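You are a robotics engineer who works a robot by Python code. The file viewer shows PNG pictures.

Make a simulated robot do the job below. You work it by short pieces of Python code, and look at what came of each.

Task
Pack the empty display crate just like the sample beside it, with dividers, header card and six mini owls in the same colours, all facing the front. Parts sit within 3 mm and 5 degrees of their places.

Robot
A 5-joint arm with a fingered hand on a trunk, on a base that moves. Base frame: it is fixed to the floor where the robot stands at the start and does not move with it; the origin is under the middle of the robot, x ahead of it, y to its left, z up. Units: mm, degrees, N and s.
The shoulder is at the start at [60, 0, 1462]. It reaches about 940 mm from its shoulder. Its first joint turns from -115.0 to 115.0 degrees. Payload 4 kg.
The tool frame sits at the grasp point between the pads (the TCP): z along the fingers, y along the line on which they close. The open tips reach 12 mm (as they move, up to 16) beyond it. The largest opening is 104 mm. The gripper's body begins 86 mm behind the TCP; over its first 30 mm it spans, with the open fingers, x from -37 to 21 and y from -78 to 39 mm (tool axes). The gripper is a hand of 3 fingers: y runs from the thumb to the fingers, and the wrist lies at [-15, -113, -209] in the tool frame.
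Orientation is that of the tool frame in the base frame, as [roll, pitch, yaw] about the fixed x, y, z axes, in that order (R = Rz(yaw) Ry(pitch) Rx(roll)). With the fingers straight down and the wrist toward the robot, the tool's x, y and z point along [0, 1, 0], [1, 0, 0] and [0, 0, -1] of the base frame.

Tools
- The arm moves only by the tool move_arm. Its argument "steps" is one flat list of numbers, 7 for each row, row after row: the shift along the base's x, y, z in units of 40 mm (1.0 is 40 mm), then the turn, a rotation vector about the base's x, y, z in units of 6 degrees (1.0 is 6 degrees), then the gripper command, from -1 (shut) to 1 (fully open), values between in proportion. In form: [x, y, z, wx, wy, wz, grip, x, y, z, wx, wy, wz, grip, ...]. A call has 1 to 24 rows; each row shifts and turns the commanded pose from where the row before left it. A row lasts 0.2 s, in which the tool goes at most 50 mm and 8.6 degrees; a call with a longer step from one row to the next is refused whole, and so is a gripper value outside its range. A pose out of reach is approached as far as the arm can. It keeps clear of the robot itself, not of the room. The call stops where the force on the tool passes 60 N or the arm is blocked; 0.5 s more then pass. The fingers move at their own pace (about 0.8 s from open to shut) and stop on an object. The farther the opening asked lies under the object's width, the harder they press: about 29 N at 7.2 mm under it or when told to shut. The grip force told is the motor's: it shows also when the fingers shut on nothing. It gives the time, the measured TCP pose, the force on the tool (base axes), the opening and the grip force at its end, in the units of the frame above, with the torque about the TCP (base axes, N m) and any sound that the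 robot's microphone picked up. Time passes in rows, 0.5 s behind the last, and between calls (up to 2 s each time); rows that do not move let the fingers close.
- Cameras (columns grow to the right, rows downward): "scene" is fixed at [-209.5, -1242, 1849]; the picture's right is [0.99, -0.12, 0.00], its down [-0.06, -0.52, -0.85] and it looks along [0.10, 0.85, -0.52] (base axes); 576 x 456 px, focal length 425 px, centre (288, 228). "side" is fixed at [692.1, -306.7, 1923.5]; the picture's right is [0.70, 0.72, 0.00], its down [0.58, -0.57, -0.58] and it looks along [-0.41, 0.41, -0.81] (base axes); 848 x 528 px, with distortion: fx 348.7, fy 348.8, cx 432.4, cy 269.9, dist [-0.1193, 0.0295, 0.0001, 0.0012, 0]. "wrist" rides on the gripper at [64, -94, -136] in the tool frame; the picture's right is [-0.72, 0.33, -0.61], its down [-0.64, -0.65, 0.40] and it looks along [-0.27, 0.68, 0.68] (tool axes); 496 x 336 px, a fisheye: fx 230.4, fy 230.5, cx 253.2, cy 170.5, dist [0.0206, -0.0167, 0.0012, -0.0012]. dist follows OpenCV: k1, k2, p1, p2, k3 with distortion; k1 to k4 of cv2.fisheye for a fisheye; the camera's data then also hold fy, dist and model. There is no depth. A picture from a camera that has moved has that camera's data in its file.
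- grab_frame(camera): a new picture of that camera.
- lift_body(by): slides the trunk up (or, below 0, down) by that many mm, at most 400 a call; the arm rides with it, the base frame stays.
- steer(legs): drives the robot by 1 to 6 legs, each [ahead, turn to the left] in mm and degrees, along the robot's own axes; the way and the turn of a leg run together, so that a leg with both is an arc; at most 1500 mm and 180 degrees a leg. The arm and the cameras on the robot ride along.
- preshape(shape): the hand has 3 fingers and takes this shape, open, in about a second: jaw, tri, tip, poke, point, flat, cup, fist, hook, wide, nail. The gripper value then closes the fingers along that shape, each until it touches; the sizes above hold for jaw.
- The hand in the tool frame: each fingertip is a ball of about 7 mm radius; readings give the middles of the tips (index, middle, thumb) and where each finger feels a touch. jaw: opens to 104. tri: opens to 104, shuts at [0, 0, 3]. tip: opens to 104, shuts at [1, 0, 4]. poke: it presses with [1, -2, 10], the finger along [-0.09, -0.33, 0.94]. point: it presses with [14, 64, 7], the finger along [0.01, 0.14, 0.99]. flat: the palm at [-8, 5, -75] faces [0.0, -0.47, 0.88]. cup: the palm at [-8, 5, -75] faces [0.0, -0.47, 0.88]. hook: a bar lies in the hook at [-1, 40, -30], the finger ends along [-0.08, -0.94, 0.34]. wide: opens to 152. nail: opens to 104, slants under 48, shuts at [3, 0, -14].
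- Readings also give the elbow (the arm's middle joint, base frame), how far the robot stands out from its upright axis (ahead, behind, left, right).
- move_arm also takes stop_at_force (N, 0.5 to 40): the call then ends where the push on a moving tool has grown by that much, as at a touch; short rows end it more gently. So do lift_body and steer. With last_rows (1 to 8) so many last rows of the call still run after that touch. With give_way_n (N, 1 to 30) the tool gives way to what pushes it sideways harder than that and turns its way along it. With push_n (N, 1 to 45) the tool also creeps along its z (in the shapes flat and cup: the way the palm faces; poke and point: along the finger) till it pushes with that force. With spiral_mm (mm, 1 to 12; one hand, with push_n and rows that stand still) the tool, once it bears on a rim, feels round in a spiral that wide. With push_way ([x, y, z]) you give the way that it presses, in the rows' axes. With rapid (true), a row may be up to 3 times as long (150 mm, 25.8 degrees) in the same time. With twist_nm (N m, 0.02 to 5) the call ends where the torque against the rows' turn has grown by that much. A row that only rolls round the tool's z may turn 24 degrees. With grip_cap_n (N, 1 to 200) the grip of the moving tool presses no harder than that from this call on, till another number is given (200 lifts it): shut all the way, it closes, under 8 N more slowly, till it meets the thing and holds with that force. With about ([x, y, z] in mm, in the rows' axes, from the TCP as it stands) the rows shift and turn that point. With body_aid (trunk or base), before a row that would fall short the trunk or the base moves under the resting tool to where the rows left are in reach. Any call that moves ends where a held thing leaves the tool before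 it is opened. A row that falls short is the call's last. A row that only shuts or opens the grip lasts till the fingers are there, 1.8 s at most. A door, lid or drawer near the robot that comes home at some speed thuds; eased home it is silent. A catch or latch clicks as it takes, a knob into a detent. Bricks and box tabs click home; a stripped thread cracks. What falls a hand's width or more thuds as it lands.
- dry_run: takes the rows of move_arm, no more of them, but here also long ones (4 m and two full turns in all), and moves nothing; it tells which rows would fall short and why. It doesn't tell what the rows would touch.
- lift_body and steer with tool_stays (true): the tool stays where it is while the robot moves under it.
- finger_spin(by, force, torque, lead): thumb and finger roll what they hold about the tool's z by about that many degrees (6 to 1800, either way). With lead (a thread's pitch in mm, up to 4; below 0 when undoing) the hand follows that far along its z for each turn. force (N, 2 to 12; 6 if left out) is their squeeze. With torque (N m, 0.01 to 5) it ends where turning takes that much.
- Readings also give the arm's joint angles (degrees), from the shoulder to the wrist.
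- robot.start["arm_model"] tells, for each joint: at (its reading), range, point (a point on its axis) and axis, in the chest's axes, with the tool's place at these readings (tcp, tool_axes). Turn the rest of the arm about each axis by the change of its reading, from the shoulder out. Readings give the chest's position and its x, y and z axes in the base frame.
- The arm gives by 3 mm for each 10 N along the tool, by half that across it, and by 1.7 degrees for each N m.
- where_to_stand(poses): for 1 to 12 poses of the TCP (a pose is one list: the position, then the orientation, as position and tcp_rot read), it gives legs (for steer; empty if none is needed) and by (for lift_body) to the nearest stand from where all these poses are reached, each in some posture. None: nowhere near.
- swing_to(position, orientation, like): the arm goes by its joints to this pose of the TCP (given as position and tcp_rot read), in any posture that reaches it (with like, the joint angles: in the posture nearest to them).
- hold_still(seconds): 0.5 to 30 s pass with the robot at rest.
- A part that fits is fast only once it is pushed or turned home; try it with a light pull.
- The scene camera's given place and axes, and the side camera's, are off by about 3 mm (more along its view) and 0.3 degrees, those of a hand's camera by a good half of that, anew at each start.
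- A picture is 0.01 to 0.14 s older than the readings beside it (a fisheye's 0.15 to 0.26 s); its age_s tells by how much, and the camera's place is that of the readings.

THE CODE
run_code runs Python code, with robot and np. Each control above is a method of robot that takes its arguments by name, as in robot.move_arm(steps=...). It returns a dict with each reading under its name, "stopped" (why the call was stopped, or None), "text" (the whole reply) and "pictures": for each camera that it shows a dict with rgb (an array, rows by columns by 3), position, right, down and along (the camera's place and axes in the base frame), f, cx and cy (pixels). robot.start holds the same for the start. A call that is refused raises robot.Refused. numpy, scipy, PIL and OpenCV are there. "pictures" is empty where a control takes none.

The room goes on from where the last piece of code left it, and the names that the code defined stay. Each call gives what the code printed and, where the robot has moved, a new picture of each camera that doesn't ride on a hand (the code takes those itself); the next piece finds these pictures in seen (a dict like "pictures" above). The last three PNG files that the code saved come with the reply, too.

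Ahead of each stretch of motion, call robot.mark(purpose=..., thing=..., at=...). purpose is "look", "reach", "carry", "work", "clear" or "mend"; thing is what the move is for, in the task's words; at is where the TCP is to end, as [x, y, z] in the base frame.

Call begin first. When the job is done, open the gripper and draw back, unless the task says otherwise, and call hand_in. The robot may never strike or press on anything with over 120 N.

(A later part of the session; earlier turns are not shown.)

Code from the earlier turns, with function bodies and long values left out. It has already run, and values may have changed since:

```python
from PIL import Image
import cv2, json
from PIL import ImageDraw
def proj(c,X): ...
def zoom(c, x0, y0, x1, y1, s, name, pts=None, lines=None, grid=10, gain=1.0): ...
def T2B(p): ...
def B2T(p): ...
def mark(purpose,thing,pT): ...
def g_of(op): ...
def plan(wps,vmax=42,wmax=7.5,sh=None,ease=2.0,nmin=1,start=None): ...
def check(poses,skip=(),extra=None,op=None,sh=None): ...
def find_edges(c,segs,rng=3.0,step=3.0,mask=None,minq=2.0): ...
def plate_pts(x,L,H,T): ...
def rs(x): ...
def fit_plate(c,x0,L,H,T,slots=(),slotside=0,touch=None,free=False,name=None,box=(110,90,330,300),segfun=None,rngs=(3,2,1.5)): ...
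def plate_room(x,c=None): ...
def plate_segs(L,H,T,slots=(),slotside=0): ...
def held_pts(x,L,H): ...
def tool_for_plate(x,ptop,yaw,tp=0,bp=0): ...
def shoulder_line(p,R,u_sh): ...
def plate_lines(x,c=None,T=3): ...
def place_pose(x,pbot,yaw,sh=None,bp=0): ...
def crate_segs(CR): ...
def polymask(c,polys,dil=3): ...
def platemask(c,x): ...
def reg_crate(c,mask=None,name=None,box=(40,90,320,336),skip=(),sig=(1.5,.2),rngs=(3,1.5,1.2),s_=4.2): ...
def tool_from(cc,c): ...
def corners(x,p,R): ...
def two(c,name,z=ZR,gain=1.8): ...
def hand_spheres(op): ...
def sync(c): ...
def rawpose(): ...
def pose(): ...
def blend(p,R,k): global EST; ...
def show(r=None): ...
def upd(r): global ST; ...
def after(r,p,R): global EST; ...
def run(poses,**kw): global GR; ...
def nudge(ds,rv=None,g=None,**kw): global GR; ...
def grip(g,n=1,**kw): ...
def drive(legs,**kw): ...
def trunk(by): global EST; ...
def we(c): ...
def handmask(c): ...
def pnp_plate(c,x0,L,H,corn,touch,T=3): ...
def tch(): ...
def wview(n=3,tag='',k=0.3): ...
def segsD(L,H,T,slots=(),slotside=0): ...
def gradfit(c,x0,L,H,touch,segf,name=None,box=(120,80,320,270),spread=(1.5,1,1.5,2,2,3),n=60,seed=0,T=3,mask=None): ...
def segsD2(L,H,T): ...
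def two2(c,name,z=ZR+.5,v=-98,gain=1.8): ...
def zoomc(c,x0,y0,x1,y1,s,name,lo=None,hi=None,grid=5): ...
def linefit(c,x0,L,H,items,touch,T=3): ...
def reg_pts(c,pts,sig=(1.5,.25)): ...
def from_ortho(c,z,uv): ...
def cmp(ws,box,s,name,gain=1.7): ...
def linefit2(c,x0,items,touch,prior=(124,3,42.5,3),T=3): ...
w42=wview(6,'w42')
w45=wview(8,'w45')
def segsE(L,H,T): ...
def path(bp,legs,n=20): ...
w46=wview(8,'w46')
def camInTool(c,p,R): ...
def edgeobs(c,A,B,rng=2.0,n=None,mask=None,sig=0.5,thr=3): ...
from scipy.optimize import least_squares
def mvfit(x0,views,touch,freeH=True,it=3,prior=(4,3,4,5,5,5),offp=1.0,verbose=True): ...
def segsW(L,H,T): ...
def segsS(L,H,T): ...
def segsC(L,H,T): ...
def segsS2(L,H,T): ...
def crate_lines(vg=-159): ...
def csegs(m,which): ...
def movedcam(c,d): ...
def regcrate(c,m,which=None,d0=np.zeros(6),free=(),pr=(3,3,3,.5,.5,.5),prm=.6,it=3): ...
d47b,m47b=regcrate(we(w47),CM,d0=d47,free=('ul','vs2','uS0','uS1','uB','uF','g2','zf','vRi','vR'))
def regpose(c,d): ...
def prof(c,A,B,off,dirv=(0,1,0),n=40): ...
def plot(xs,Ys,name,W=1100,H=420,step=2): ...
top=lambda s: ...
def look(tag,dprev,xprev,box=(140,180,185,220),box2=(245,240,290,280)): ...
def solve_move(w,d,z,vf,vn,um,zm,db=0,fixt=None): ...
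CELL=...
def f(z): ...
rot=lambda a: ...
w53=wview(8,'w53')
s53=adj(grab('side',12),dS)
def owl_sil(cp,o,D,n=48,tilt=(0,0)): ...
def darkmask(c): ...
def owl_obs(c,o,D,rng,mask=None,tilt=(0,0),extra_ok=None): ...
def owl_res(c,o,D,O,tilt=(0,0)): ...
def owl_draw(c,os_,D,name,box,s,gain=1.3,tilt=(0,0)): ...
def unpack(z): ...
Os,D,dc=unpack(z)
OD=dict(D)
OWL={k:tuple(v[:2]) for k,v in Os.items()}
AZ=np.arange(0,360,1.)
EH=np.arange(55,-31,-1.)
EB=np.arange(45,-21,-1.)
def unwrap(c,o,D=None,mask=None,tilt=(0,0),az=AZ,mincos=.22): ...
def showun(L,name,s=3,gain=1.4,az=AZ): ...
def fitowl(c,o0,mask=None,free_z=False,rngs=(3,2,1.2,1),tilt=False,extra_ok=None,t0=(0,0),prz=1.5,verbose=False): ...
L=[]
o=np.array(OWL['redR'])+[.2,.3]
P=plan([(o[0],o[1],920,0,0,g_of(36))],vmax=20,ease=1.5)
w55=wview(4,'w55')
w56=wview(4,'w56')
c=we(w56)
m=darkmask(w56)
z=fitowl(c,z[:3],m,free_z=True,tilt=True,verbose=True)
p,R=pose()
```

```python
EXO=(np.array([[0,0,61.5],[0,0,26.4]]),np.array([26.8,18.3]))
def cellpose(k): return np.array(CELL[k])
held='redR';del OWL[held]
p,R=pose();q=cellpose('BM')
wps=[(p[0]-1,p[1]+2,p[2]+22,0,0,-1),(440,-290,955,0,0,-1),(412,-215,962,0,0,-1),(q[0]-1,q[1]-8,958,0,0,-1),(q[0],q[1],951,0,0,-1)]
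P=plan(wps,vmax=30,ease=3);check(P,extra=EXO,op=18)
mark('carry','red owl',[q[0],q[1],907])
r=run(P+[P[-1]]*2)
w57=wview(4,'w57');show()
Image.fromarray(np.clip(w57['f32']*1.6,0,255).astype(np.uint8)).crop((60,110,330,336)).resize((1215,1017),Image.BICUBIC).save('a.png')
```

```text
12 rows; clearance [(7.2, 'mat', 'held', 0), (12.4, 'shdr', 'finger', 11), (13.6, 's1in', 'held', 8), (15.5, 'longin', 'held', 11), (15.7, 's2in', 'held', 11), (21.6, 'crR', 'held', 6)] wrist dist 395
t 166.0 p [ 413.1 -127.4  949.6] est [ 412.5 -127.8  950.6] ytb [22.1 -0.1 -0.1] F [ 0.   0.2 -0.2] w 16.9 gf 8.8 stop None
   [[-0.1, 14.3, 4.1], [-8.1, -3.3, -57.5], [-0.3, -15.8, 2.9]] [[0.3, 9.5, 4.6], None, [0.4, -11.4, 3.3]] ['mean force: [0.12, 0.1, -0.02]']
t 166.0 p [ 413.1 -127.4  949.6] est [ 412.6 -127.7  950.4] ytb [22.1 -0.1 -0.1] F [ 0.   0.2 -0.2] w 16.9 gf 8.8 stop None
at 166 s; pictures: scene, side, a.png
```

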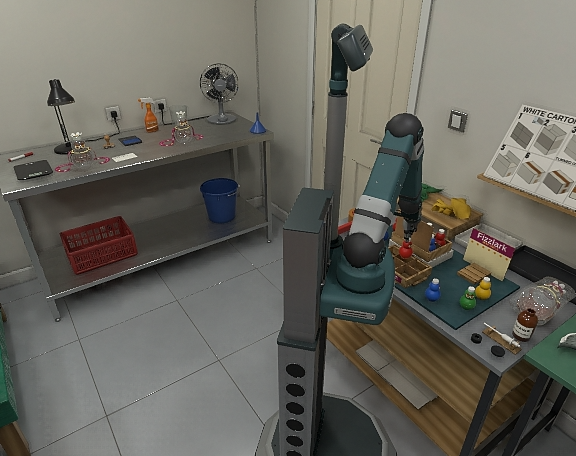

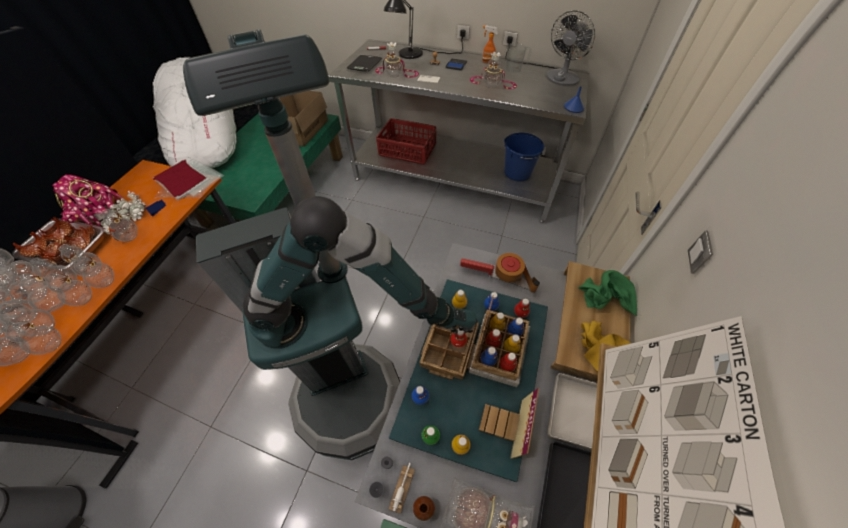

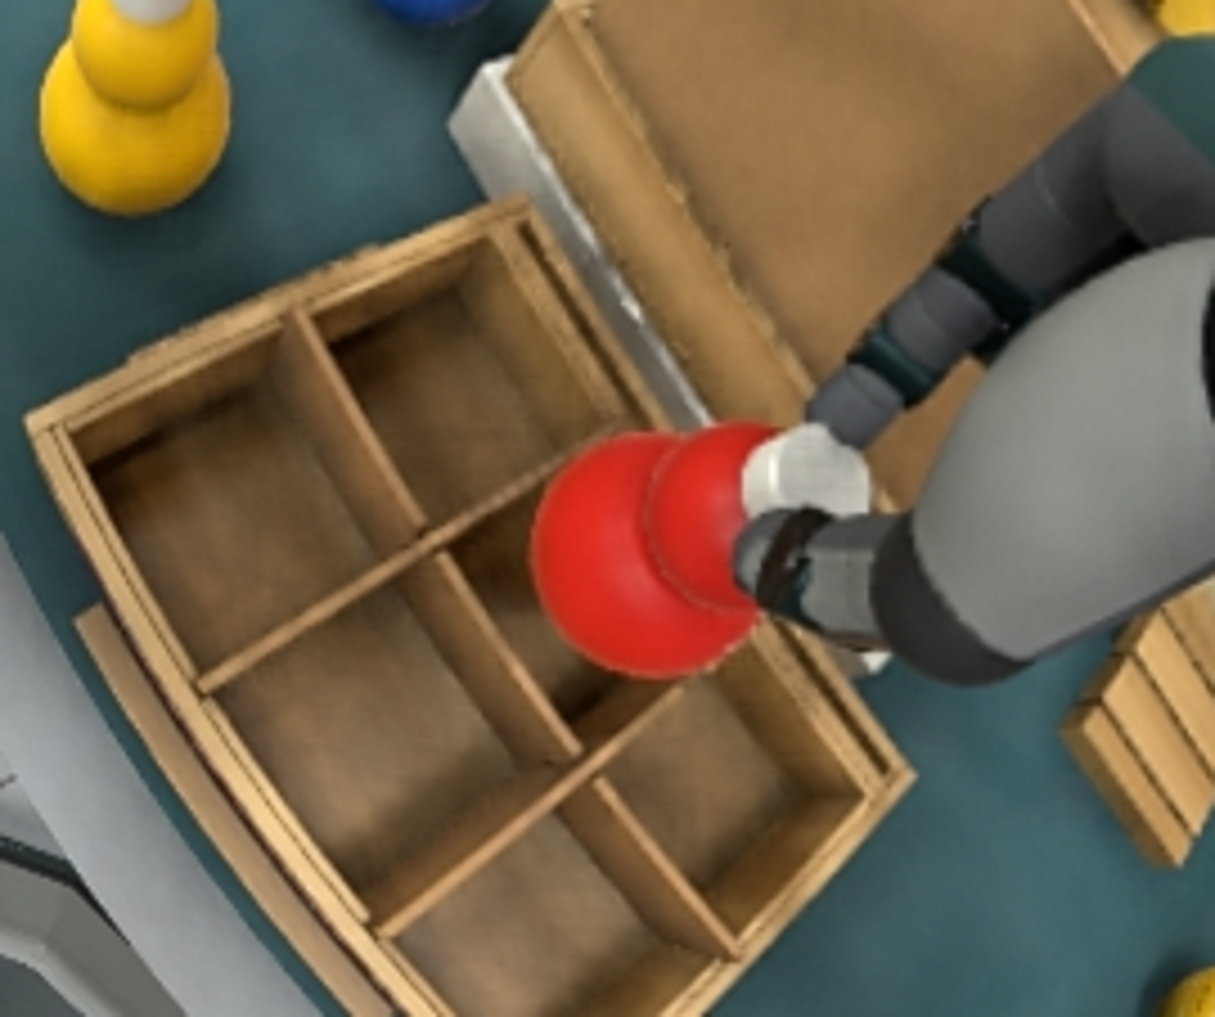

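```python
CM2=dict(m47b);CM2.update(vs2=-97.2,vs1=-159.2,ul=381.6)
def csegs(m,which):
    zr,zd=m['zr'],m['zd'];U=lambda u,z,a,b:((u,a,z),(u,b,z));Vv=lambda v,z,a,b:((a,v,z),(b,v,z));D={}
    for k in('vs2','vs1'):
        for s in(1.5,-1.5):
            D[k+'f%d'%s]=Vv(m[k]+s,zd,326,375);D[k+'b%d'%s]=Vv(m[k]+s,zd,388,437)
    for i,(a,b) in enumerate(((-42,-89),(-105,-151),(-167,-213))):
        for s in(1.5,-1.5): D['l%d%d'%(i,s)]=U(m['ul']+s,zd,a,b)
        D['bi%d'%i]=U(m['uBi'],zr,a,b);D['fi%d'%i]=U(m['uFi'],zr,a,b)
    D.update(s0=U(m['uS0'],zr,-42,-215),s1=U(m['uS1'],zr,-42,-215),bo=U(m['uB'],zr,-32,-224),fo=U(m['uF'],zr,-32,-224))
    for i,(a,b) in enumerate(((326,372),(392,437))):
        D['ro%d'%i]=Vv(m['vR'],zr,a,b);D['ri%d'%i]=Vv(m['vRi'],zr,a,b);D['lo%d'%i]=Vv(m['vL'],zr,a,b);D['li%d'%i]=Vv(m['vLi'],zr,a,b)
    return {k:D[k] for k in which} if which else D
def owlmask(c,os_,m=None,grow=3):
    m=np.zeros(c['rgb'].shape[:2],np.uint8) if m is None else m.astype(np.uint8).copy();cp=B2T(c['position'])
    for o in os_:
        Pt,Nn,nm,_=owl_sil(cp,o[:3],OD,tilt=o[3:5] if len(o)>3 else (0,0));uv=proj(c,T2B(Pt+grow*Nn))
        for k in((0,),(1,),(2,3,4)): cv2.fillConvexPoly(m,cv2.convexHull(uv[np.isin(nm,k)].astype(np.int32)),1)
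    return m>0
def regcrate(c,m,which=None,d0=np.zeros(6),free=(),pr=(3,3,3,.4,.4,.4),prm=.6,rngs=(2,1.2,.9),mask=None,verbose=1):
    z=np.r_[d0,[m[k] for k in free]];H_,W_=c['rgb'].shape[:2]
    mk=np.ones((H_+400,W_+400),bool);mk[:H_-2,:W_-2]=False if mask is None else mask[:H_-2,:W_-2]
    def M(z): mm=dict(m);mm.update(dict(zip(free,z[6:])));return mm
    for rng in rngs:
        cc=movedcam(c,z[:6]);obs=[];S_=csegs(M(z),which);names=list(S_)
        for i,nm in enumerate(names):
            a,b=S_[nm];n=int(np.linalg.norm(np.subtract(a,b))/6)
            for s,uv,nn,g in edgeobs(cc,T2B(a),T2B(b),rng=rng,n=n,mask=mk,thr=4): obs.append((i,s,*uv,*nn))
        O=np.array(obs)
        def res(z,raw=False):
            A=np.array(list(csegs(M(z),which).values()),float);ii=O[:,0].astype(int);X=A[ii,0]+O[:,1:2]*(A[ii,1]-A[ii,0])
            r=((proj(movedcam(c,z[:6]),T2B(X))-O[:,2:4])*O[:,4:6]).sum(1)
            return r if raw else np.r_[r/.5,z[:6]/np.array(pr),(z[6:]-[m[k] for k in free])/prm]
        z=least_squares(res,z,loss='soft_l1',f_scale=1.).x
    r=res(z,True)
    if verbose: print('d',z[:6].round(2),{k:round(float(v),1) for k,v in zip(free,z[6:])},len(O),'med',round(float(np.median(np.abs(r))),2))
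    if verbose>1: print({nm:(round(float(np.median(r[O[:,0]==i])),2),round(float(r[O[:,0]==i].std()),2)) for i,nm in enumerate(names) if (O[:,0]==i).any()})
    return z[:6],M(z)
c=we(w57);hm=darkmask(w57);p,R=pose()
zo=fitowl(c,[p[0],p[1],p[2]+1-OD['zt']],hm,free_z=True,tilt=True,verbose=True,prz=.7)
d57,m57=regcrate(c,CM2,mask=owlmask(c,[zo],hm),free=('vs1','vs2','ul','vL','vLi','vR','vRi','uF','uFi','uBi'),verbose=2)
cr=movedcam(c,d57);zo=fitowl(cr,zo[:3]+d57[:3],hm,free_z=True,tilt=True,verbose=True,prz=.7)
print('body',(zo[:2]-np.radians(zo[3:])*(OD['zt']-OD['zb'])).round(1),regpose(w57,d57)[0].round(1))
d=dict(cr);zoom(d,60,140,290,336,5.5,'a.png',gain=1.6,lines=[[T2B(a),T2B(b)] for a,b in csegs(m57,None).values()])
```

```text
owl [ 4.1179e+02 -1.2803e+02  5.0440e+01  9.7000e-01  7.0000e-02] 44 0.16
d [ 1.6   0.81 -1.61  0.26  0.08  0.23] {'vs1': -156.3, 'vs2': -97.5, 'ul': 381.0, 'vL': -27.5, 'vLi': -36.5, 'vR': -227.5, 'vRi': -219.5, 'uF': 312.2, 'uFi': 320.5, 'uBi': 441.5} 235 med 0.09
{'vs2f1': (-0.03, 0.06), 'vs2b1': (0.06, 0.15), 'vs2f-1': (0.01, 0.08), 'vs2b-1': (0.01, 0.14), 'vs1f1': (0.42, 0.18), 'vs1f-1': (-0.12, 0.11), 'vs1b-1': (0.07, 0.02), 'l01': (0.07, 0.1), 'l0-1': (0.06, 0.07), 'bi0': (0.03, 0.19), 'fi0': (-0.0, 0.05), 'l11': (-0.02, 0.1), 'l1-1': (-0.03, 0.07), 'fi1': (0.01, 0.06), 'l21': (-0.16, 0.07), 'l2-1': (-0.1, 0.07), 'bi2': (-0.06, 0.08), 'fi2': (-0.12, 0.02), 's0': (-0.0, 0.06), 's1': (-0.1, 0.14), 'bo': (0.1, 0.14), 'fo': (0.05, 0.14), 'ro0': (-0.08, 0.0), 'ri0': (-0.15, 0.04), 'lo0': (0.4, 0.63), 'li0': (-0.1, 0.1), 'ro1': (0.01, 0.09), 'ri1': (0.05, 0.1), 'lo1': (-0.36, 0.5), 'li1': (0.09, 0.1)}
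owl [ 4.1326e+02 -1.2616e+02  4.8640e+01  1.0100e+00 -1.9000e-01] 44 0.18
body [ 412.2 -126. ] [ 414.1 -125.9  948.5]
at 166 s; pictures: a.png
```

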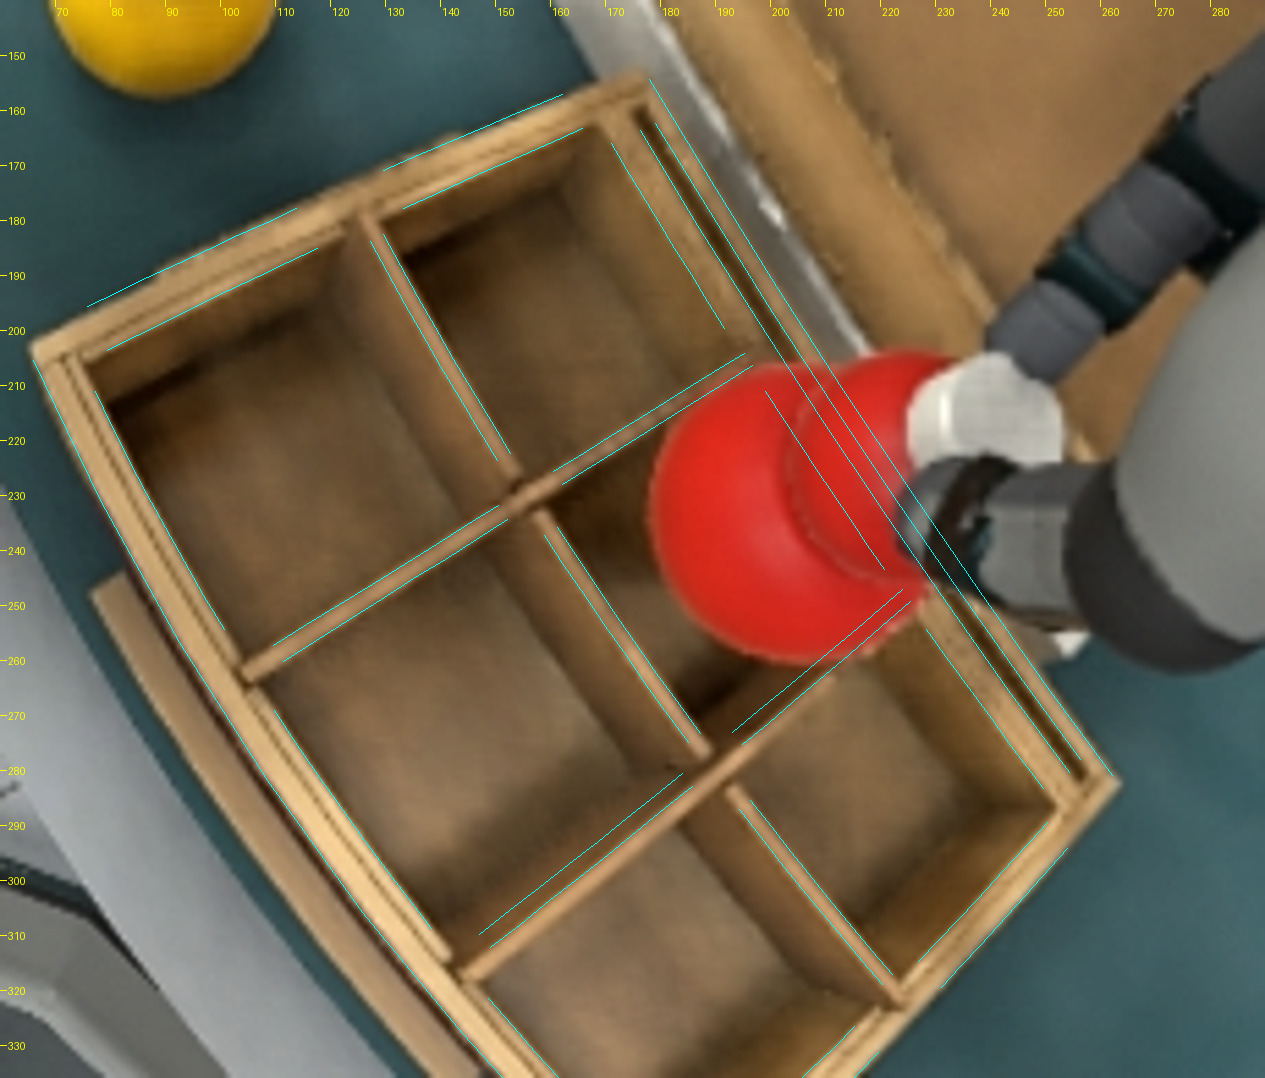

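```python
CM2.update(vs1=-159.2,vs2=-97.4,ul=381.1,vL=-28.,vLi=-36.5,vR=-227.5,vRi=-219.5,uF=312.2,uFi=320.5,uBi=441.5)
d57,m57=regcrate(c,CM2,d0=d57,mask=owlmask(c,[zo],hm),free=('vs1','vs2','ul'),rngs=(1,.8),verbose=2)
CM2.update({k:m57[k] for k in('vs1','vs2','ul')})
CELL={'FL':(350.,-66.),'FM':(350.,-128.),'FR':(350.,-190.),'BL':(412.,-66.),'BM':(412.,-128.),'BR':(412.,-190.)}
cr=movedcam(c,d57);zo=fitowl(cr,zo[:3],hm,free_z=True,tilt=False,verbose=True,prz=.7)
dq=np.array(CELL['BM'])-zo[:2];print(dq)
r=nudge([[dq[0]*.7,dq[1]*.7,-4],[dq[0]*.3,dq[1]*.3,-9],[0,0,-12],[0,0,-10],[0,0,-4]])
r=nudge([[0,0,-2.5],[0,0,-2.5],[0,0,-2],[0,0,-2]],stop_at_force=2.5)
w58=wview(4,'w58');show()
Image.fromarray(np.clip(w58['f32']*1.6,0,255).astype(np.uint8)).crop((60,110,330,336)).resize((1215,1017),Image.BICUBIC).save('a.png')
```

```text
d [ 0.75  1.23 -2.24  0.17 -0.14  0.19] {'vs1': -159.2, 'vs2': -97.5, 'ul': 380.8} 246 med 0.09
{'vs2f1': (-0.0, 0.06), 'vs2b1': (-0.04, 0.14), 'vs2f-1': (0.03, 0.07), 'vs2b-1': (-0.0, 0.15), 'vs1f1': (-0.09, 0.09), 'vs1b1': (0.03, 0.07), 'vs1f-1': (-0.01, 0.08), 'vs1b-1': (0.11, 0.29), 'l01': (0.08, 0.1), 'l0-1': (0.08, 0.08), 'bi0': (0.01, 0.18), 'fi0': (0.0, 0.04), 'l11': (-0.02, 0.1), 'l1-1': (-0.03, 0.06), 'fi1': (0.0, 0.06), 'l21': (-0.16, 0.07), 'l2-1': (-0.11, 0.08), 'bi2': (-0.06, 0.07), 'fi2': (-0.13, 0.03), 's0': (0.02, 0.06), 's1': (-0.1, 0.14), 'bo': (0.11, 0.13), 'fo': (0.06, 0.13), 'ro0': (-0.03, 0.0), 'ri0': (-0.06, 0.03), 'lo0': (0.55, 0.61), 'li0': (-0.15, 0.1), 'ro1': (-0.04, 0.08), 'ri1': (0.0, 0.07), 'lo1': (-0.19, 0.45), 'li1': (0.04, 0.09)}
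owl [ 411.87 -125.95   49.15    0.     -0.  ] 44 0.27
[ 0.12811109 -2.04980929]
t 167.4 p [ 413.1 -129.7  910.2] est [ 412.8 -129.8  911.1] ytb [21.8 -0.1 -0.1] F [ 0.4 -0.  -0.9] w 16.9 gf 8.8 stop None
   [[-0.1, 14.3, 4.1], [-8.1, -3.3, -57.5], [-0.3, -15.8, 2.9]] [[1.5, 9.4, 4.0], None, [-0.2, -12.0, 2.5]] []
t 168.8 p [ 413.6 -129.9  904.9] est [ 413.6 -129.9  904.9] ytb [21.8 -0.1 -0.1] F [ 0.3 -0.1 -0.6] w 16.7 gf 8.7 stop stopped in row 4: the force on the tool changed by as much as was asked; the commanded pose now lies on the row's line, as far along as the tool got
   [[-0.1, 14.3, 4.1], [-8.4, -2.4, -58.3], [1.0, -16.4, 3.4]] [[1.1, 8.6, 3.5], None, [-0.2, -10.4, 3.6]] ["stopped in row 4: the force on the tool changed by as much as was asked; the commanded pose now lies on the row's line, as far along as the tool got"]
t 168.8 p [ 413.6 -129.9  904.9] est [ 413.4 -129.4  905.1] ytb [21.8 -0.1 -0.1] F [ 0.3 -0.1 -0.6] w 16.7 gf 8.7 stop stopped in row 4: the force on the tool changed by as much as was asked; the commanded pose now lies on the row's line, as far along as the tool got
at 169 s; pictures: scene, side, a.png
```

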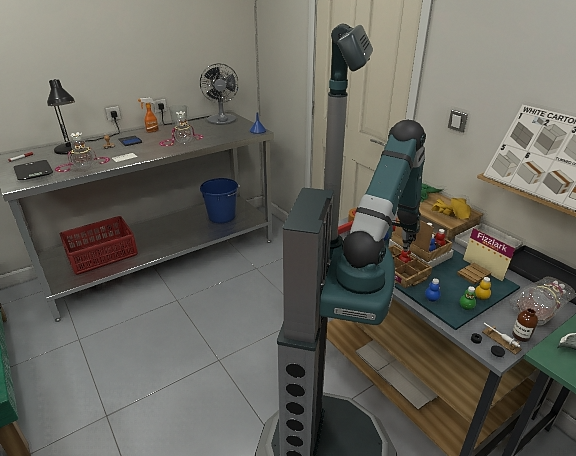

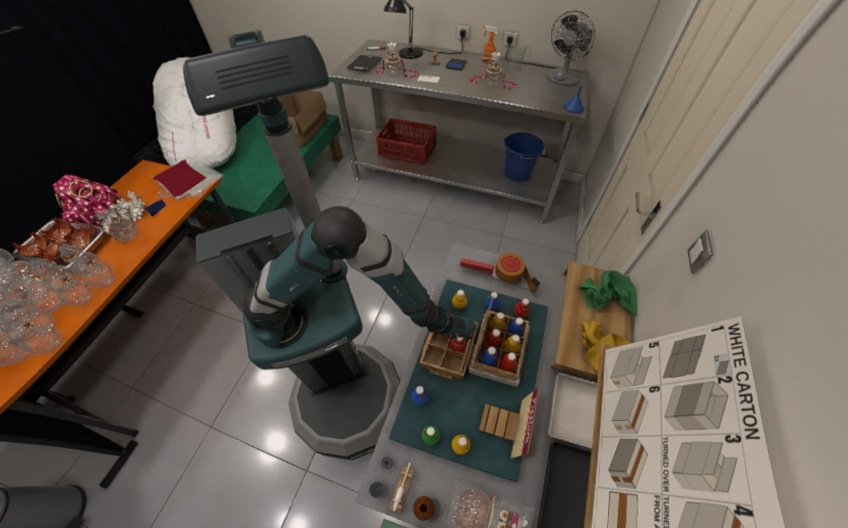

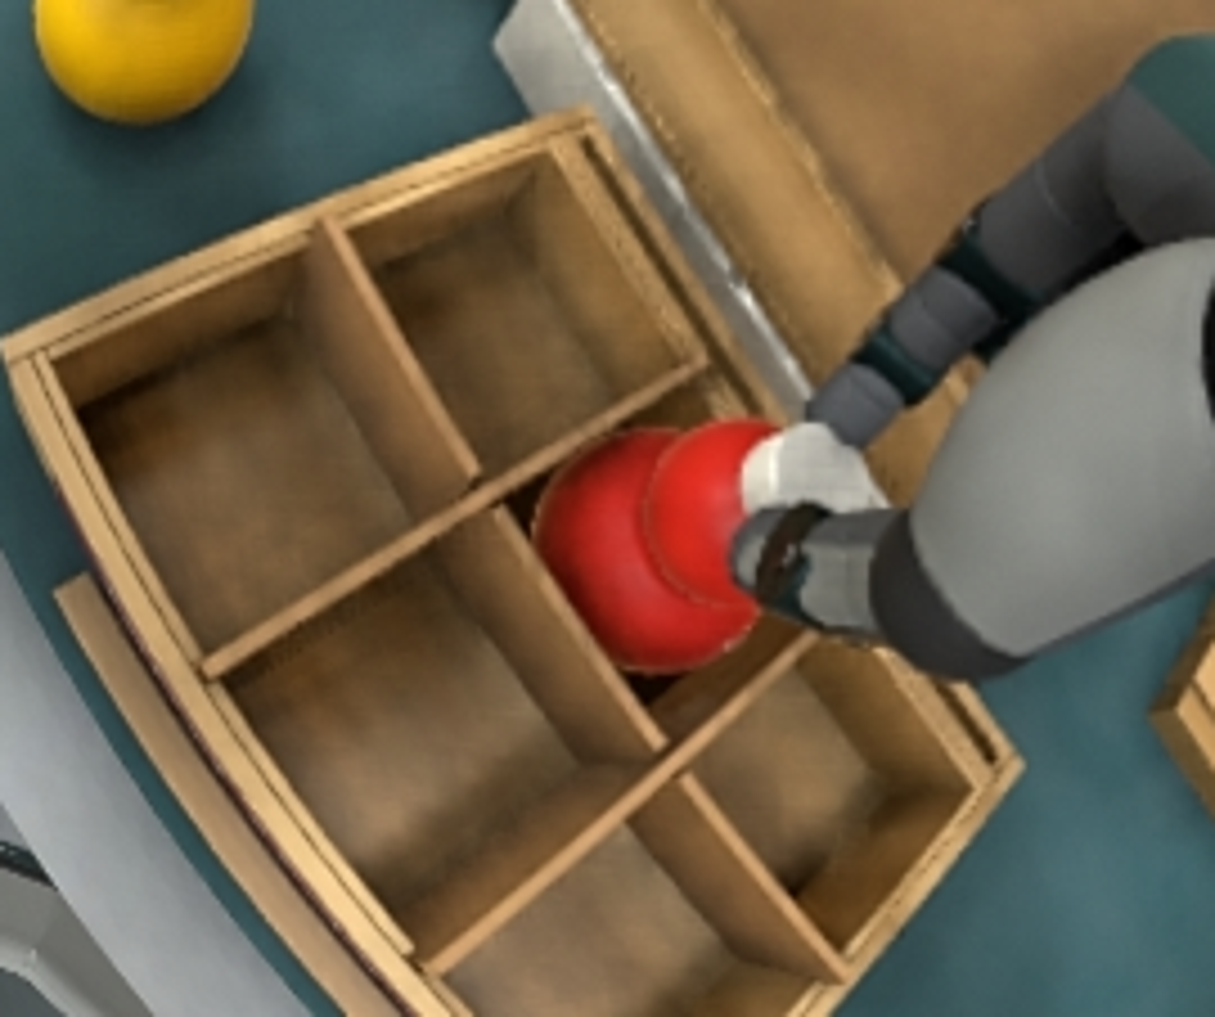

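```python
def occl(X,cp,grow=1.0):
    "is the sight line from cp to X free of the crate's walls and dividers"
    X=np.asarray(X,float);ok=np.ones(X.shape[:-1],bool);m=CM2
    for ax,val,zt,th in((0,m['ul'],859.5,1.5),(1,m['vs1'],859.5,1.5),(1,m['vs2'],859.5,1.5),(0,316.3,850.5,4.2),(1,-32.2,850.5,4.2),(1,-223.5,850.5,4.2)):
        for e in(-th,th):
            s=(val+e-X[...,ax])/(cp[ax]-X[...,ax]+1e-9);Y=X+s[...,None]*(cp-X)
            ok&=~((s>0)&(s<1)&(Y[...,2]<zt+grow*2)&(Y[...,0]>310)&(Y[...,0]<460)&(Y[...,1]>-229)&(Y[...,1]<-27))
    return ok
PLACED={}
def incell(w,k,dprev,dz=None,draw='a.png',verbose=1):
    c=we(w);hm=darkmask(w);o0=np.r_[CELL[k],4.0]
    others=[v for kk,v in PLACED.items() if kk!=k]
    d,m=regcrate(c,CM2,d0=dprev,mask=owlmask(movedcam(c,dprev),[o0]+others,hm,grow=5),rngs=(1.6,1,.8),verbose=verbose)
    cr=movedcam(c,d);cp=B2T(cr['position'])
    near=[v for v in others if np.linalg.norm(v[:2]-cp[:2])<np.linalg.norm(o0[:2]-cp[:2])]
    mk=owlmask(cr,near,hm,grow=2)
    z=fitowl(cr,o0 if dz is None else np.r_[CELL[k],dz],mk,free_z=dz is None,tilt=False,extra_ok=lambda P_,nm,cp:occl(P_,cp),verbose=False,rngs=(3,2,1.2,1),prz=1.)
    zt=fitowl(cr,z[:3],mk,free_z=False,tilt=True,extra_ok=lambda P_,nm,cp:occl(P_,cp),rngs=(1.2,1))
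    p_,R_=regpose(w,d)
    print(k,'off',(z[:2]-CELL[k]).round(2),'dz',z[2].round(2),'| tilt',zt[3:].round(1),'| TCP',p_.round(1),'cap in tool',(R_.T@(np.r_[zt[:2],OD['zt']+zt[2]]-p_)).round(1))
    if draw: owl_draw(cr,[z[:3]],OD,draw,(165,180,275,280),9,gain=1.5)
    return d,z[:3],cr,mk
d58,o58,cr,mk=incell(w58,'BM',d57,draw=None)
mark('work','red owl',pose()[0])
r=upd(robot.finger_spin(by=98,force=4));show();print(r['text'])
w59=wview(4,'w59')
d59,o59,cr,mk=incell(w59,'BM',d58)
showun([('w59',unwrap(cr,o59,mask=mk,az=np.arange(90,271.)))],'b.png',s=6,az=np.arange(90,271.))
```

```text
d [ 0.89  1.48 -0.7   0.18 -0.02  0.48] {} 225 med 0.11
BM off [0.72 2.01] dz 5.85 | tilt [ 0.4 -0.7] | TCP [ 414.5 -126.6  904.4] cap in tool [ 0.8 -1.5 -2.3]
t 175.7 p [ 413.6 -130.1  904.8] est [ 413.4 -129.4  905.1] ytb [21.8 -0.1 -0.1] F [ 0.1 -0.6 -0.4] w 23.6 gf 0.0 stop None
time_s: 175.7
position: [426.7, 77.1, 904.8]
tcp_rot: [-179.9, -0.1, 139.5]
wrist_force: [0.4, -0.5, -0.4]
torque: [0.05, 0.01, 0.0]
gripper_width: 23.6
grip_force: 0.0
shape: tip
fingertips: [[5.8, 18.0, 4.1], [-8.5, -3.2, -51.0], [-6.3, -18.9, 2.7]]
joint angles: [-70.5, 36.8, 0.0, 124.3, 0.0, -18.0, 0.0]
elbow: [266.3, -133.6, 1441.6]
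trunk travel left (down, up): [-703.0, 287.0]
robot x, y, heading: [59.6, -294.6, -20.9]
stands out: [286.0, 286.0, 521.0, 326.0]
chest position: [60.1, -289.2, 1189.5]
chest axes: [[0.9341, -0.3571, 0.0], [0.3571, 0.9341, -0.0002], [0.0001, 0.0002, 1.0]]
fingers rolled: 100.0
strokes: 3
d [ 0.   -0.42 -1.42  0.51 -0.3   0.56] {} 226 med 0.15
BM off [-3.57  3.75] dz 5.61 | tilt [0.6 0.9] | TCP [ 414.2 -127.3  904.3] cap in tool [ 5.6 -3.5 -2.1]
at 176 s; pictures: scene, side, a.png, b.png
```

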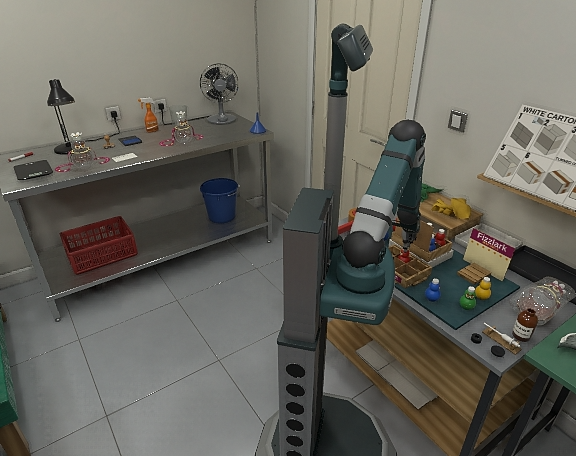

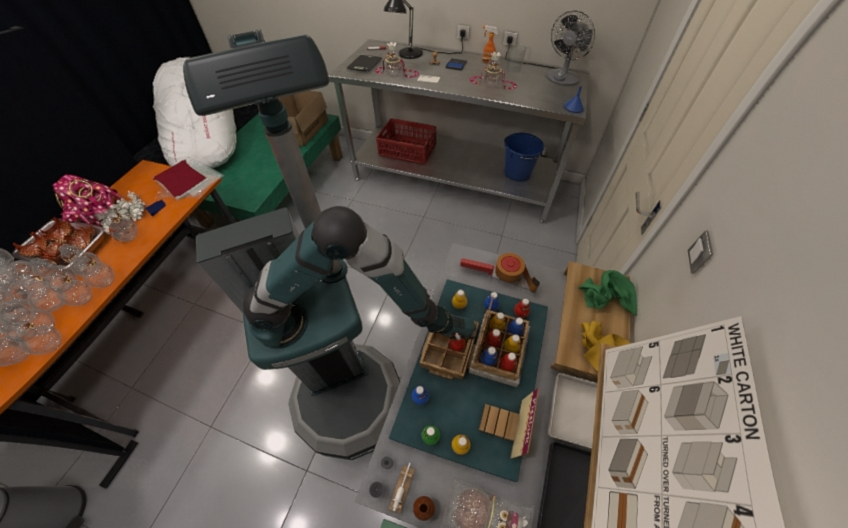

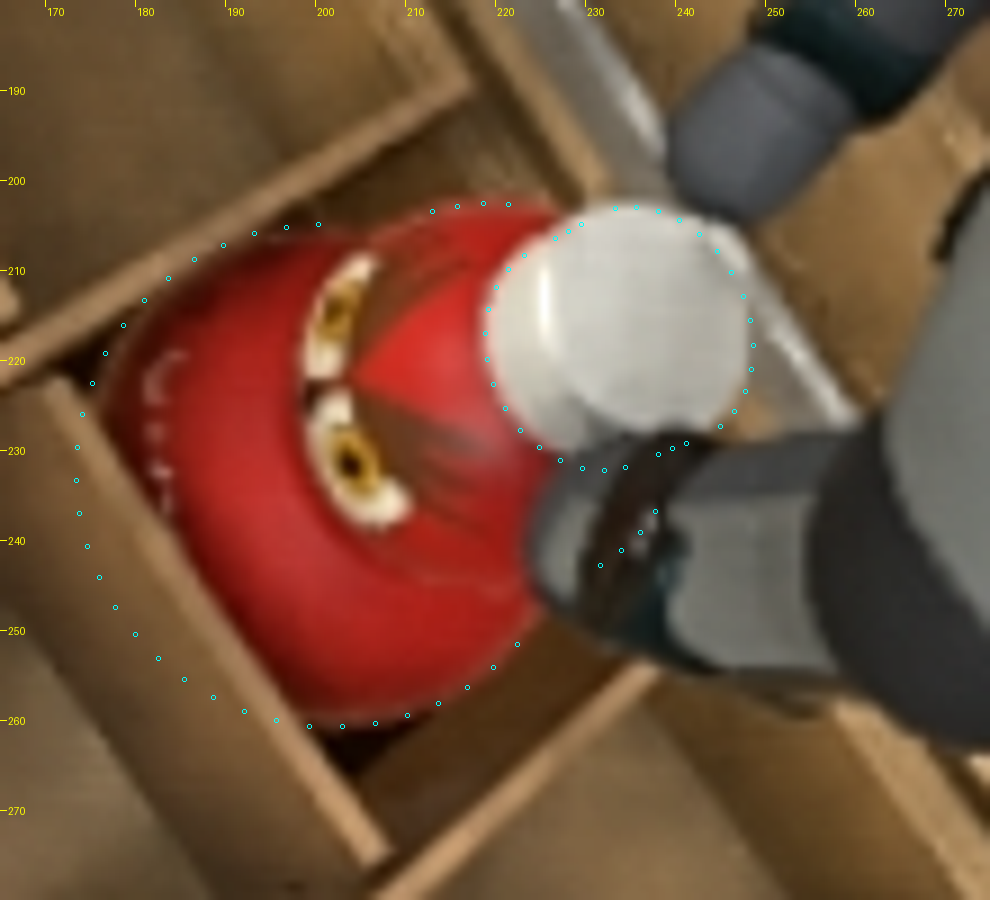

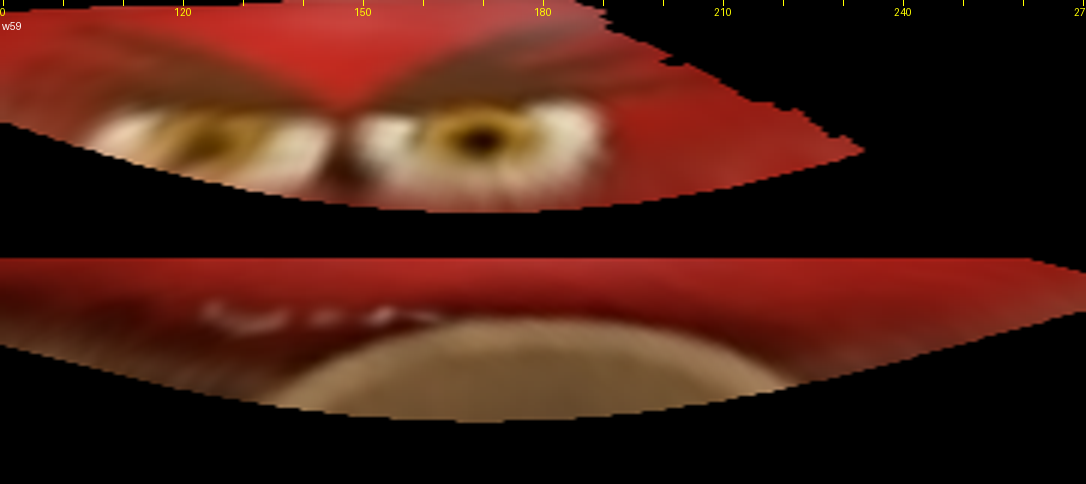

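```python
def recentre(w,d,o,lift=0):
    "shift that puts the cap at the pinch's middle"
    p_,R_=regpose(w,d);cap=np.r_[o[:2],OD['zt']+o[2]]
    return cap-R_@np.array([0.2,-0.9,0.])-p_
dq=recentre(w59,d59,o59);print(dq)
mark('mend','red owl',np.r_[CELL['BM'],907])
r=nudge([[0,0,0.5],dq*[.6,.6,.4],dq*[.4,.4,.6]-[0,0,.5]],g=[g_of(31),g_of(31),g_of(28)])
w60=wview(4,'w60')
d60,o60,cr,mk=incell(w60,'BM',d59,draw='a.png')
showun([('w60',unwrap(cr,o60,mask=mk,az=np.arange(90,271.)))],'b.png',s=6,az=np.arange(90,271.))
```

```text
[-4.83309945  3.16108259  2.15446399]
t 177.3 p [ 407.1 -126.3  908. ] est [ 408.1 -126.1  907.6] ytb [22.5 -0.1 -0.1] F [-0.1  0.4  0.3] w 28.5 gf 0.1 stop None
   [[0.3, 21.1, 4.0], [-9.7, -3.8, -46.6], [-0.2, -22.0, 2.6]] None []
d [ 2.09 -1.19 -1.07  0.58  0.33  0.44] {} 220 med 0.18
BM off [2.91 1.32] dz 3.69 | tilt [1.4 1.1] | TCP [ 409.6 -125.   906. ] cap in tool [-3.5  5.3  1.4]
at 177 s; pictures: scene, side, a.png, b.png
```

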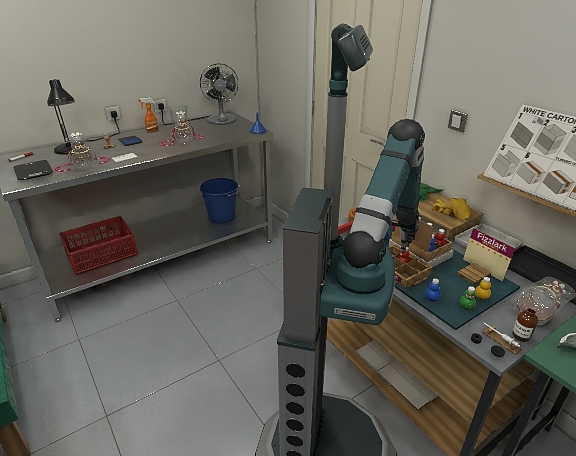

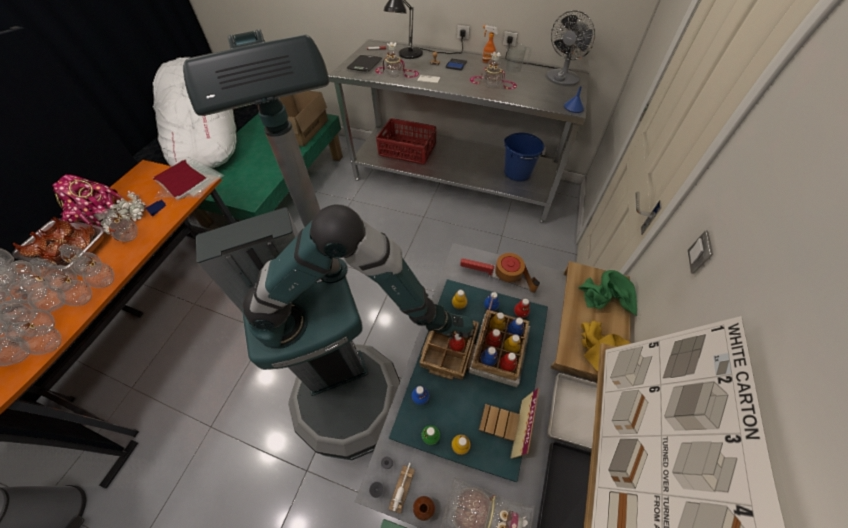

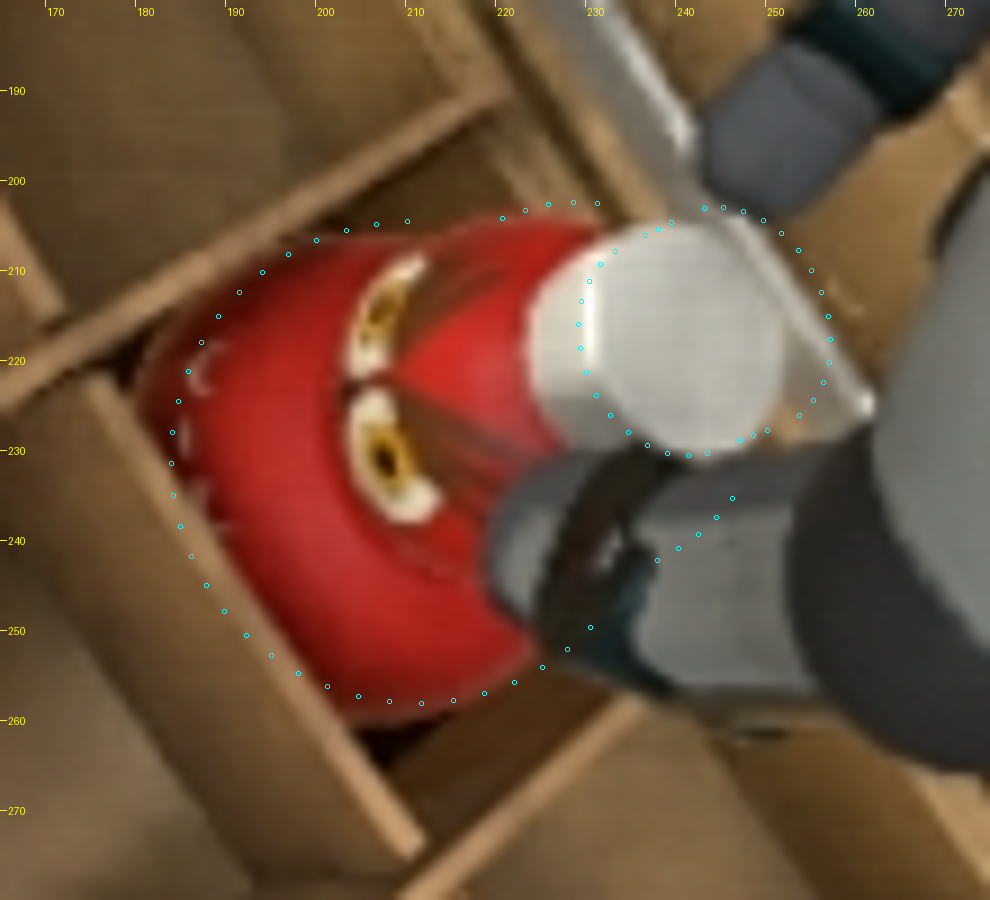

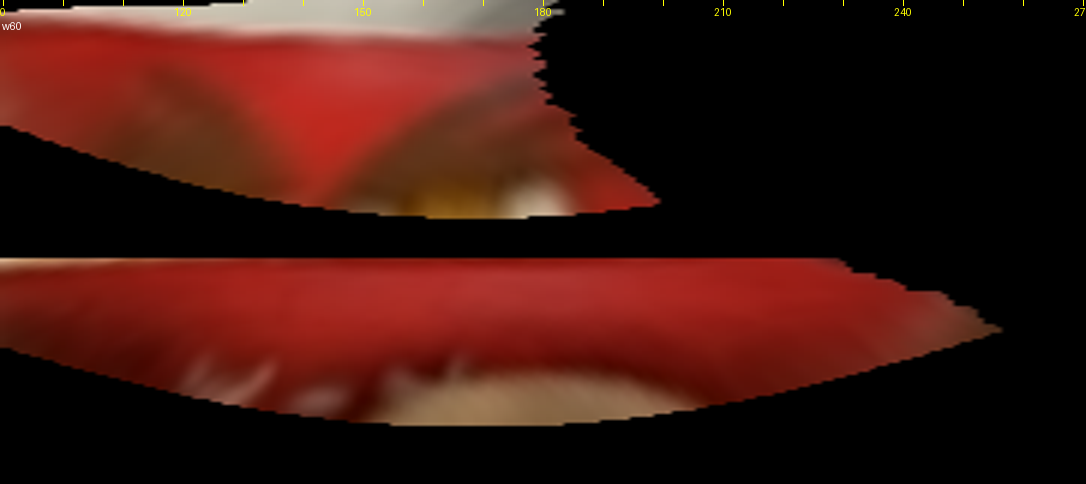

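```python
def samp(im,uv):
    uv=(np.asarray(uv,np.float32).reshape(1,-1,2)-.5);return cv2.remap(im,uv[...,0],uv[...,1],cv2.INTER_LINEAR)[0]
def owl_search(c,o0,mask,extra_ok=None,R_=6,step=1.):
    cp=B2T(c['position']);Pt,Nn,nm,ok=owl_sil(cp,o0,OD);im=c['f32'];H_,W_=im.shape[:2];best=[]
    chrom=(im/(im.sum(-1,keepdims=True)+25)*300).astype(np.float32)
    for du in np.arange(-R_,R_+.1,step):
        for dv in np.arange(-R_,R_+.1,step):
            X=Pt+[du,dv,0];a=proj(c,T2B(X-Nn*1.0));b=proj(c,T2B(X+Nn*1.0));k=ok.copy()
            k&=~mask[np.clip(b[:,1].astype(int),0,H_-1),np.clip(b[:,0].astype(int),0,W_-1)]
            if extra_ok is not None: k&=extra_ok(X,nm,cp)
            g=np.minimum(np.linalg.norm(samp(chrom,a)-samp(chrom,b),axis=1)+.3*np.linalg.norm(samp(im,a)-samp(im,b),axis=1),70)
            best.append((g[k].sum()/(k.sum()+8),du,dv))
    s,du,dv=max(best);return np.array(o0,float)+[du,dv,0]
def crate_search(c,m,mask,d0,R_=3,step=.75):
    S_=np.array(list(csegs(m,None).values()),float);X=np.concatenate([np.linspace(a,b,int(np.linalg.norm(b-a)/6)) for a,b in S_]);Dd=np.concatenate([np.tile((b-a)/np.linalg.norm(b-a),(int(np.linalg.norm(b-a)/6),1)) for a,b in S_])
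    H_,W_=c['rgb'].shape[:2];cc=movedcam(c,d0);best=[]
    for dz in(-1.5,0,1.5):
      for du in np.arange(-R_,R_+.1,step):
        for dv in np.arange(-R_,R_+.1,step):
            Y=X-[du,dv,dz];uv=proj(cc,T2B(Y));tn=proj(cc,T2B(Y+.5*Dd))-uv;tn/=np.linalg.norm(tn,axis=1,keepdims=True);nn=tn[:,::-1]*[-1,1]
            k=(uv[:,0]>2)&(uv[:,0]<W_-2)&(uv[:,1]>2)&(uv[:,1]<H_-2);k&=~mask[np.clip(uv[:,1].astype(int),0,H_-1),np.clip(uv[:,0].astype(int),0,W_-1)]
            g=np.log1p(np.linalg.norm(samp(c['f32'],uv+.7*nn)-samp(c['f32'],uv-.7*nn),axis=1)/8);best.append((g[k].mean(),du,dv,dz))
    s,du,dv,dz=max(best);return np.array(d0,float)+[du,dv,dz,0,0,0]
D0=np.array([0.9,1.3,-1.2,0.15,-0.05,0.3])
def regc(w,os_,verbose=1,free=('vs1','vs2','ul')):
    c=we(w);hm=darkmask(w);mk=owlmask(movedcam(c,D0),os_,hm,grow=6)
    d=crate_search(c,CM2,mk,D0)
    d,m=regcrate(c,CM2,d0=d,mask=mk,rngs=(1.1,.8,.8),verbose=verbose,free=free,pr=(3,3,3,.25,.25,.4),prm=.5)
    return d,m,hm
DZ=5.3
def incell(w,k,draw='a.png',verbose=1,un='b.png',dz=None):
    o0=np.r_[CELL[k],DZ if dz is None else dz];others=[v for kk,v in PLACED.items() if kk!=k]
    d,m,hm=regc(w,[o0]+others,verbose);cr=movedcam(we(w),d);cp=B2T(cr['position'])
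    near=[v for v in others if np.linalg.norm(v[:2]-cp[:2])<np.linalg.norm(o0[:2]-cp[:2])]
    mk=owlmask(cr,near,hm,grow=2);eo=lambda P_,nm,cp:occl(P_,cp)
    o=owl_search(cr,o0,mk,eo)
    z=fitowl(cr,o,mk,free_z=True,tilt=False,extra_ok=eo,rngs=(1.5,1.1,1),prz=.7)
    zt=fitowl(cr,z[:3],mk,free_z=False,tilt=True,extra_ok=eo,rngs=(1.2,1))
    p_,R_=regpose(w,d)
    print(k,'off',(z[:2]-CELL[k]).round(2),'dz',z[2].round(2),'| tilt',zt[3:].round(1),'| TCP',p_.round(1),'cap in tool',(R_.T@(np.r_[zt[:2],OD['zt']+zt[2]]-p_)).round(1))
    if draw: owl_draw(cr,[z[:3]],OD,draw,(165,180,275,280),7,gain=1.5)
    az=np.arange(90,271.);U_=unwrap(cr,zt[:3],mask=mk,az=az,tilt=zt[3:])
    if un: showun([(k,U_)],un,s=6,az=az)
    return d,z[:3],U_
for w in(w58,w59,w60): d60,o60,U60=incell(w,'BM')
```

```text
d [ 0.88  2.09 -0.75  0.07 -0.02  0.44] {'vs1': -159.0, 'vs2': -97.2, 'ul': 380.8} 221 med 0.12
BM off [0.65 2.18] dz 5.94 | tilt [ 0.4 -0.6] | TCP [ 414.5 -126.4  904.4] cap in tool [ 0.9 -1.6 -2.3]
d [ 0.99  1.73 -0.87  0.09 -0.03  0.41] {'vs1': -158.9, 'vs2': -96.4, 'ul': 381.2} 222 med 0.12
BM off [-4.68  4.92] dz 7.85 | tilt [0.6 1.1] | TCP [ 414.5 -126.4  904.5] cap in tool [ 6.2 -4.8 -4.2]
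d [ 0.9   1.03 -1.89  0.14  0.01  0.24] {'vs1': -159.0, 'vs2': -96.4, 'ul': 380.2} 215 med 0.13
BM off [-4.73  3.82] dz 5.49 | tilt [0.6 0. ] | TCP [ 409.1 -124.2  905.9] cap in tool [ 0.7 -1.5 -0.3]
at 177 s; pictures: a.png, b.png
```

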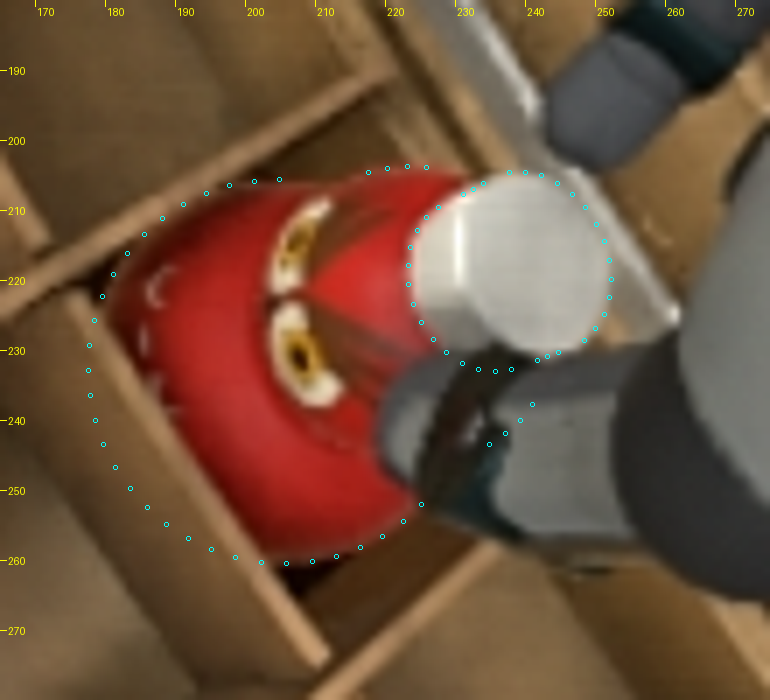

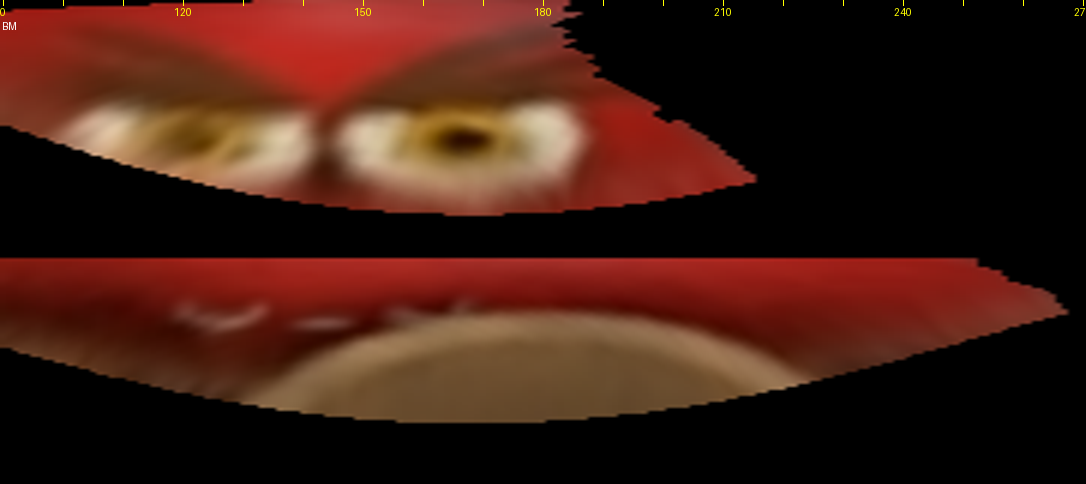

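```python
r=grip(-1,1,grip_cap_n=8)
dq=np.array([4.0,-3.9])
r=nudge([[dq[0]*.3,dq[1]*.3,1.5],[dq[0]*.7,dq[1]*.7,0],[0,0,-1.4],[0,0,0]])
w61=wview(4,'w61');show()
d61,o61,U61=incell(w61,'BM')
```

```text
t 178.6 p [ 407.1 -126.1  908.1] est [ 407.9 -126.1  908. ] ytb [22.5 -0.1 -0.1] F [ 0.3 -0.4 -0.7] w 16.7 gf 7.6 stop None
   [[0.5, 15.0, 4.4], [-8.5, -2.8, -51.1], [-0.3, -16.6, 3.6]] [[0.6, 10.3, 4.4], None, [0.2, -10.4, 3.3]] ['mean force: [-0.16, -0.01, -0.04]']
t 180.4 p [ 411.7 -131.7  907.6] est [ 411.8 -130.4  907.9] ytb [21.9 -0.  -0.1] F [0.2 0.1 0.2] w 16.2 gf 8.5 stop None
   [[0.5, 15.0, 4.4], [-9.0, -2.5, -58.6], [-0.3, -16.6, 3.6]] [[0.0, 10.0, 4.4], None, [0.2, -10.3, 2.5]] []
t 180.4 p [ 411.7 -131.7  907.6] est [ 411.9 -130.8  908. ] ytb [21.9 -0.  -0.1] F [0.2 0.1 0.2] w 16.2 gf 8.5 stop None
d [ 1.09  2.25 -2.1   0.08 -0.02  0.36] {'vs1': -158.9, 'vs2': -96.5, 'ul': 381.1} 219 med 0.11
BM off [-0.09 -0.42] dz 6.14 | tilt [0.8 0.4] | TCP [ 413.2 -127.7  905.9] cap in tool [-0.1 -0.8 -1. ]
at 180 s; pictures: scene, side, a.png, b.png
```

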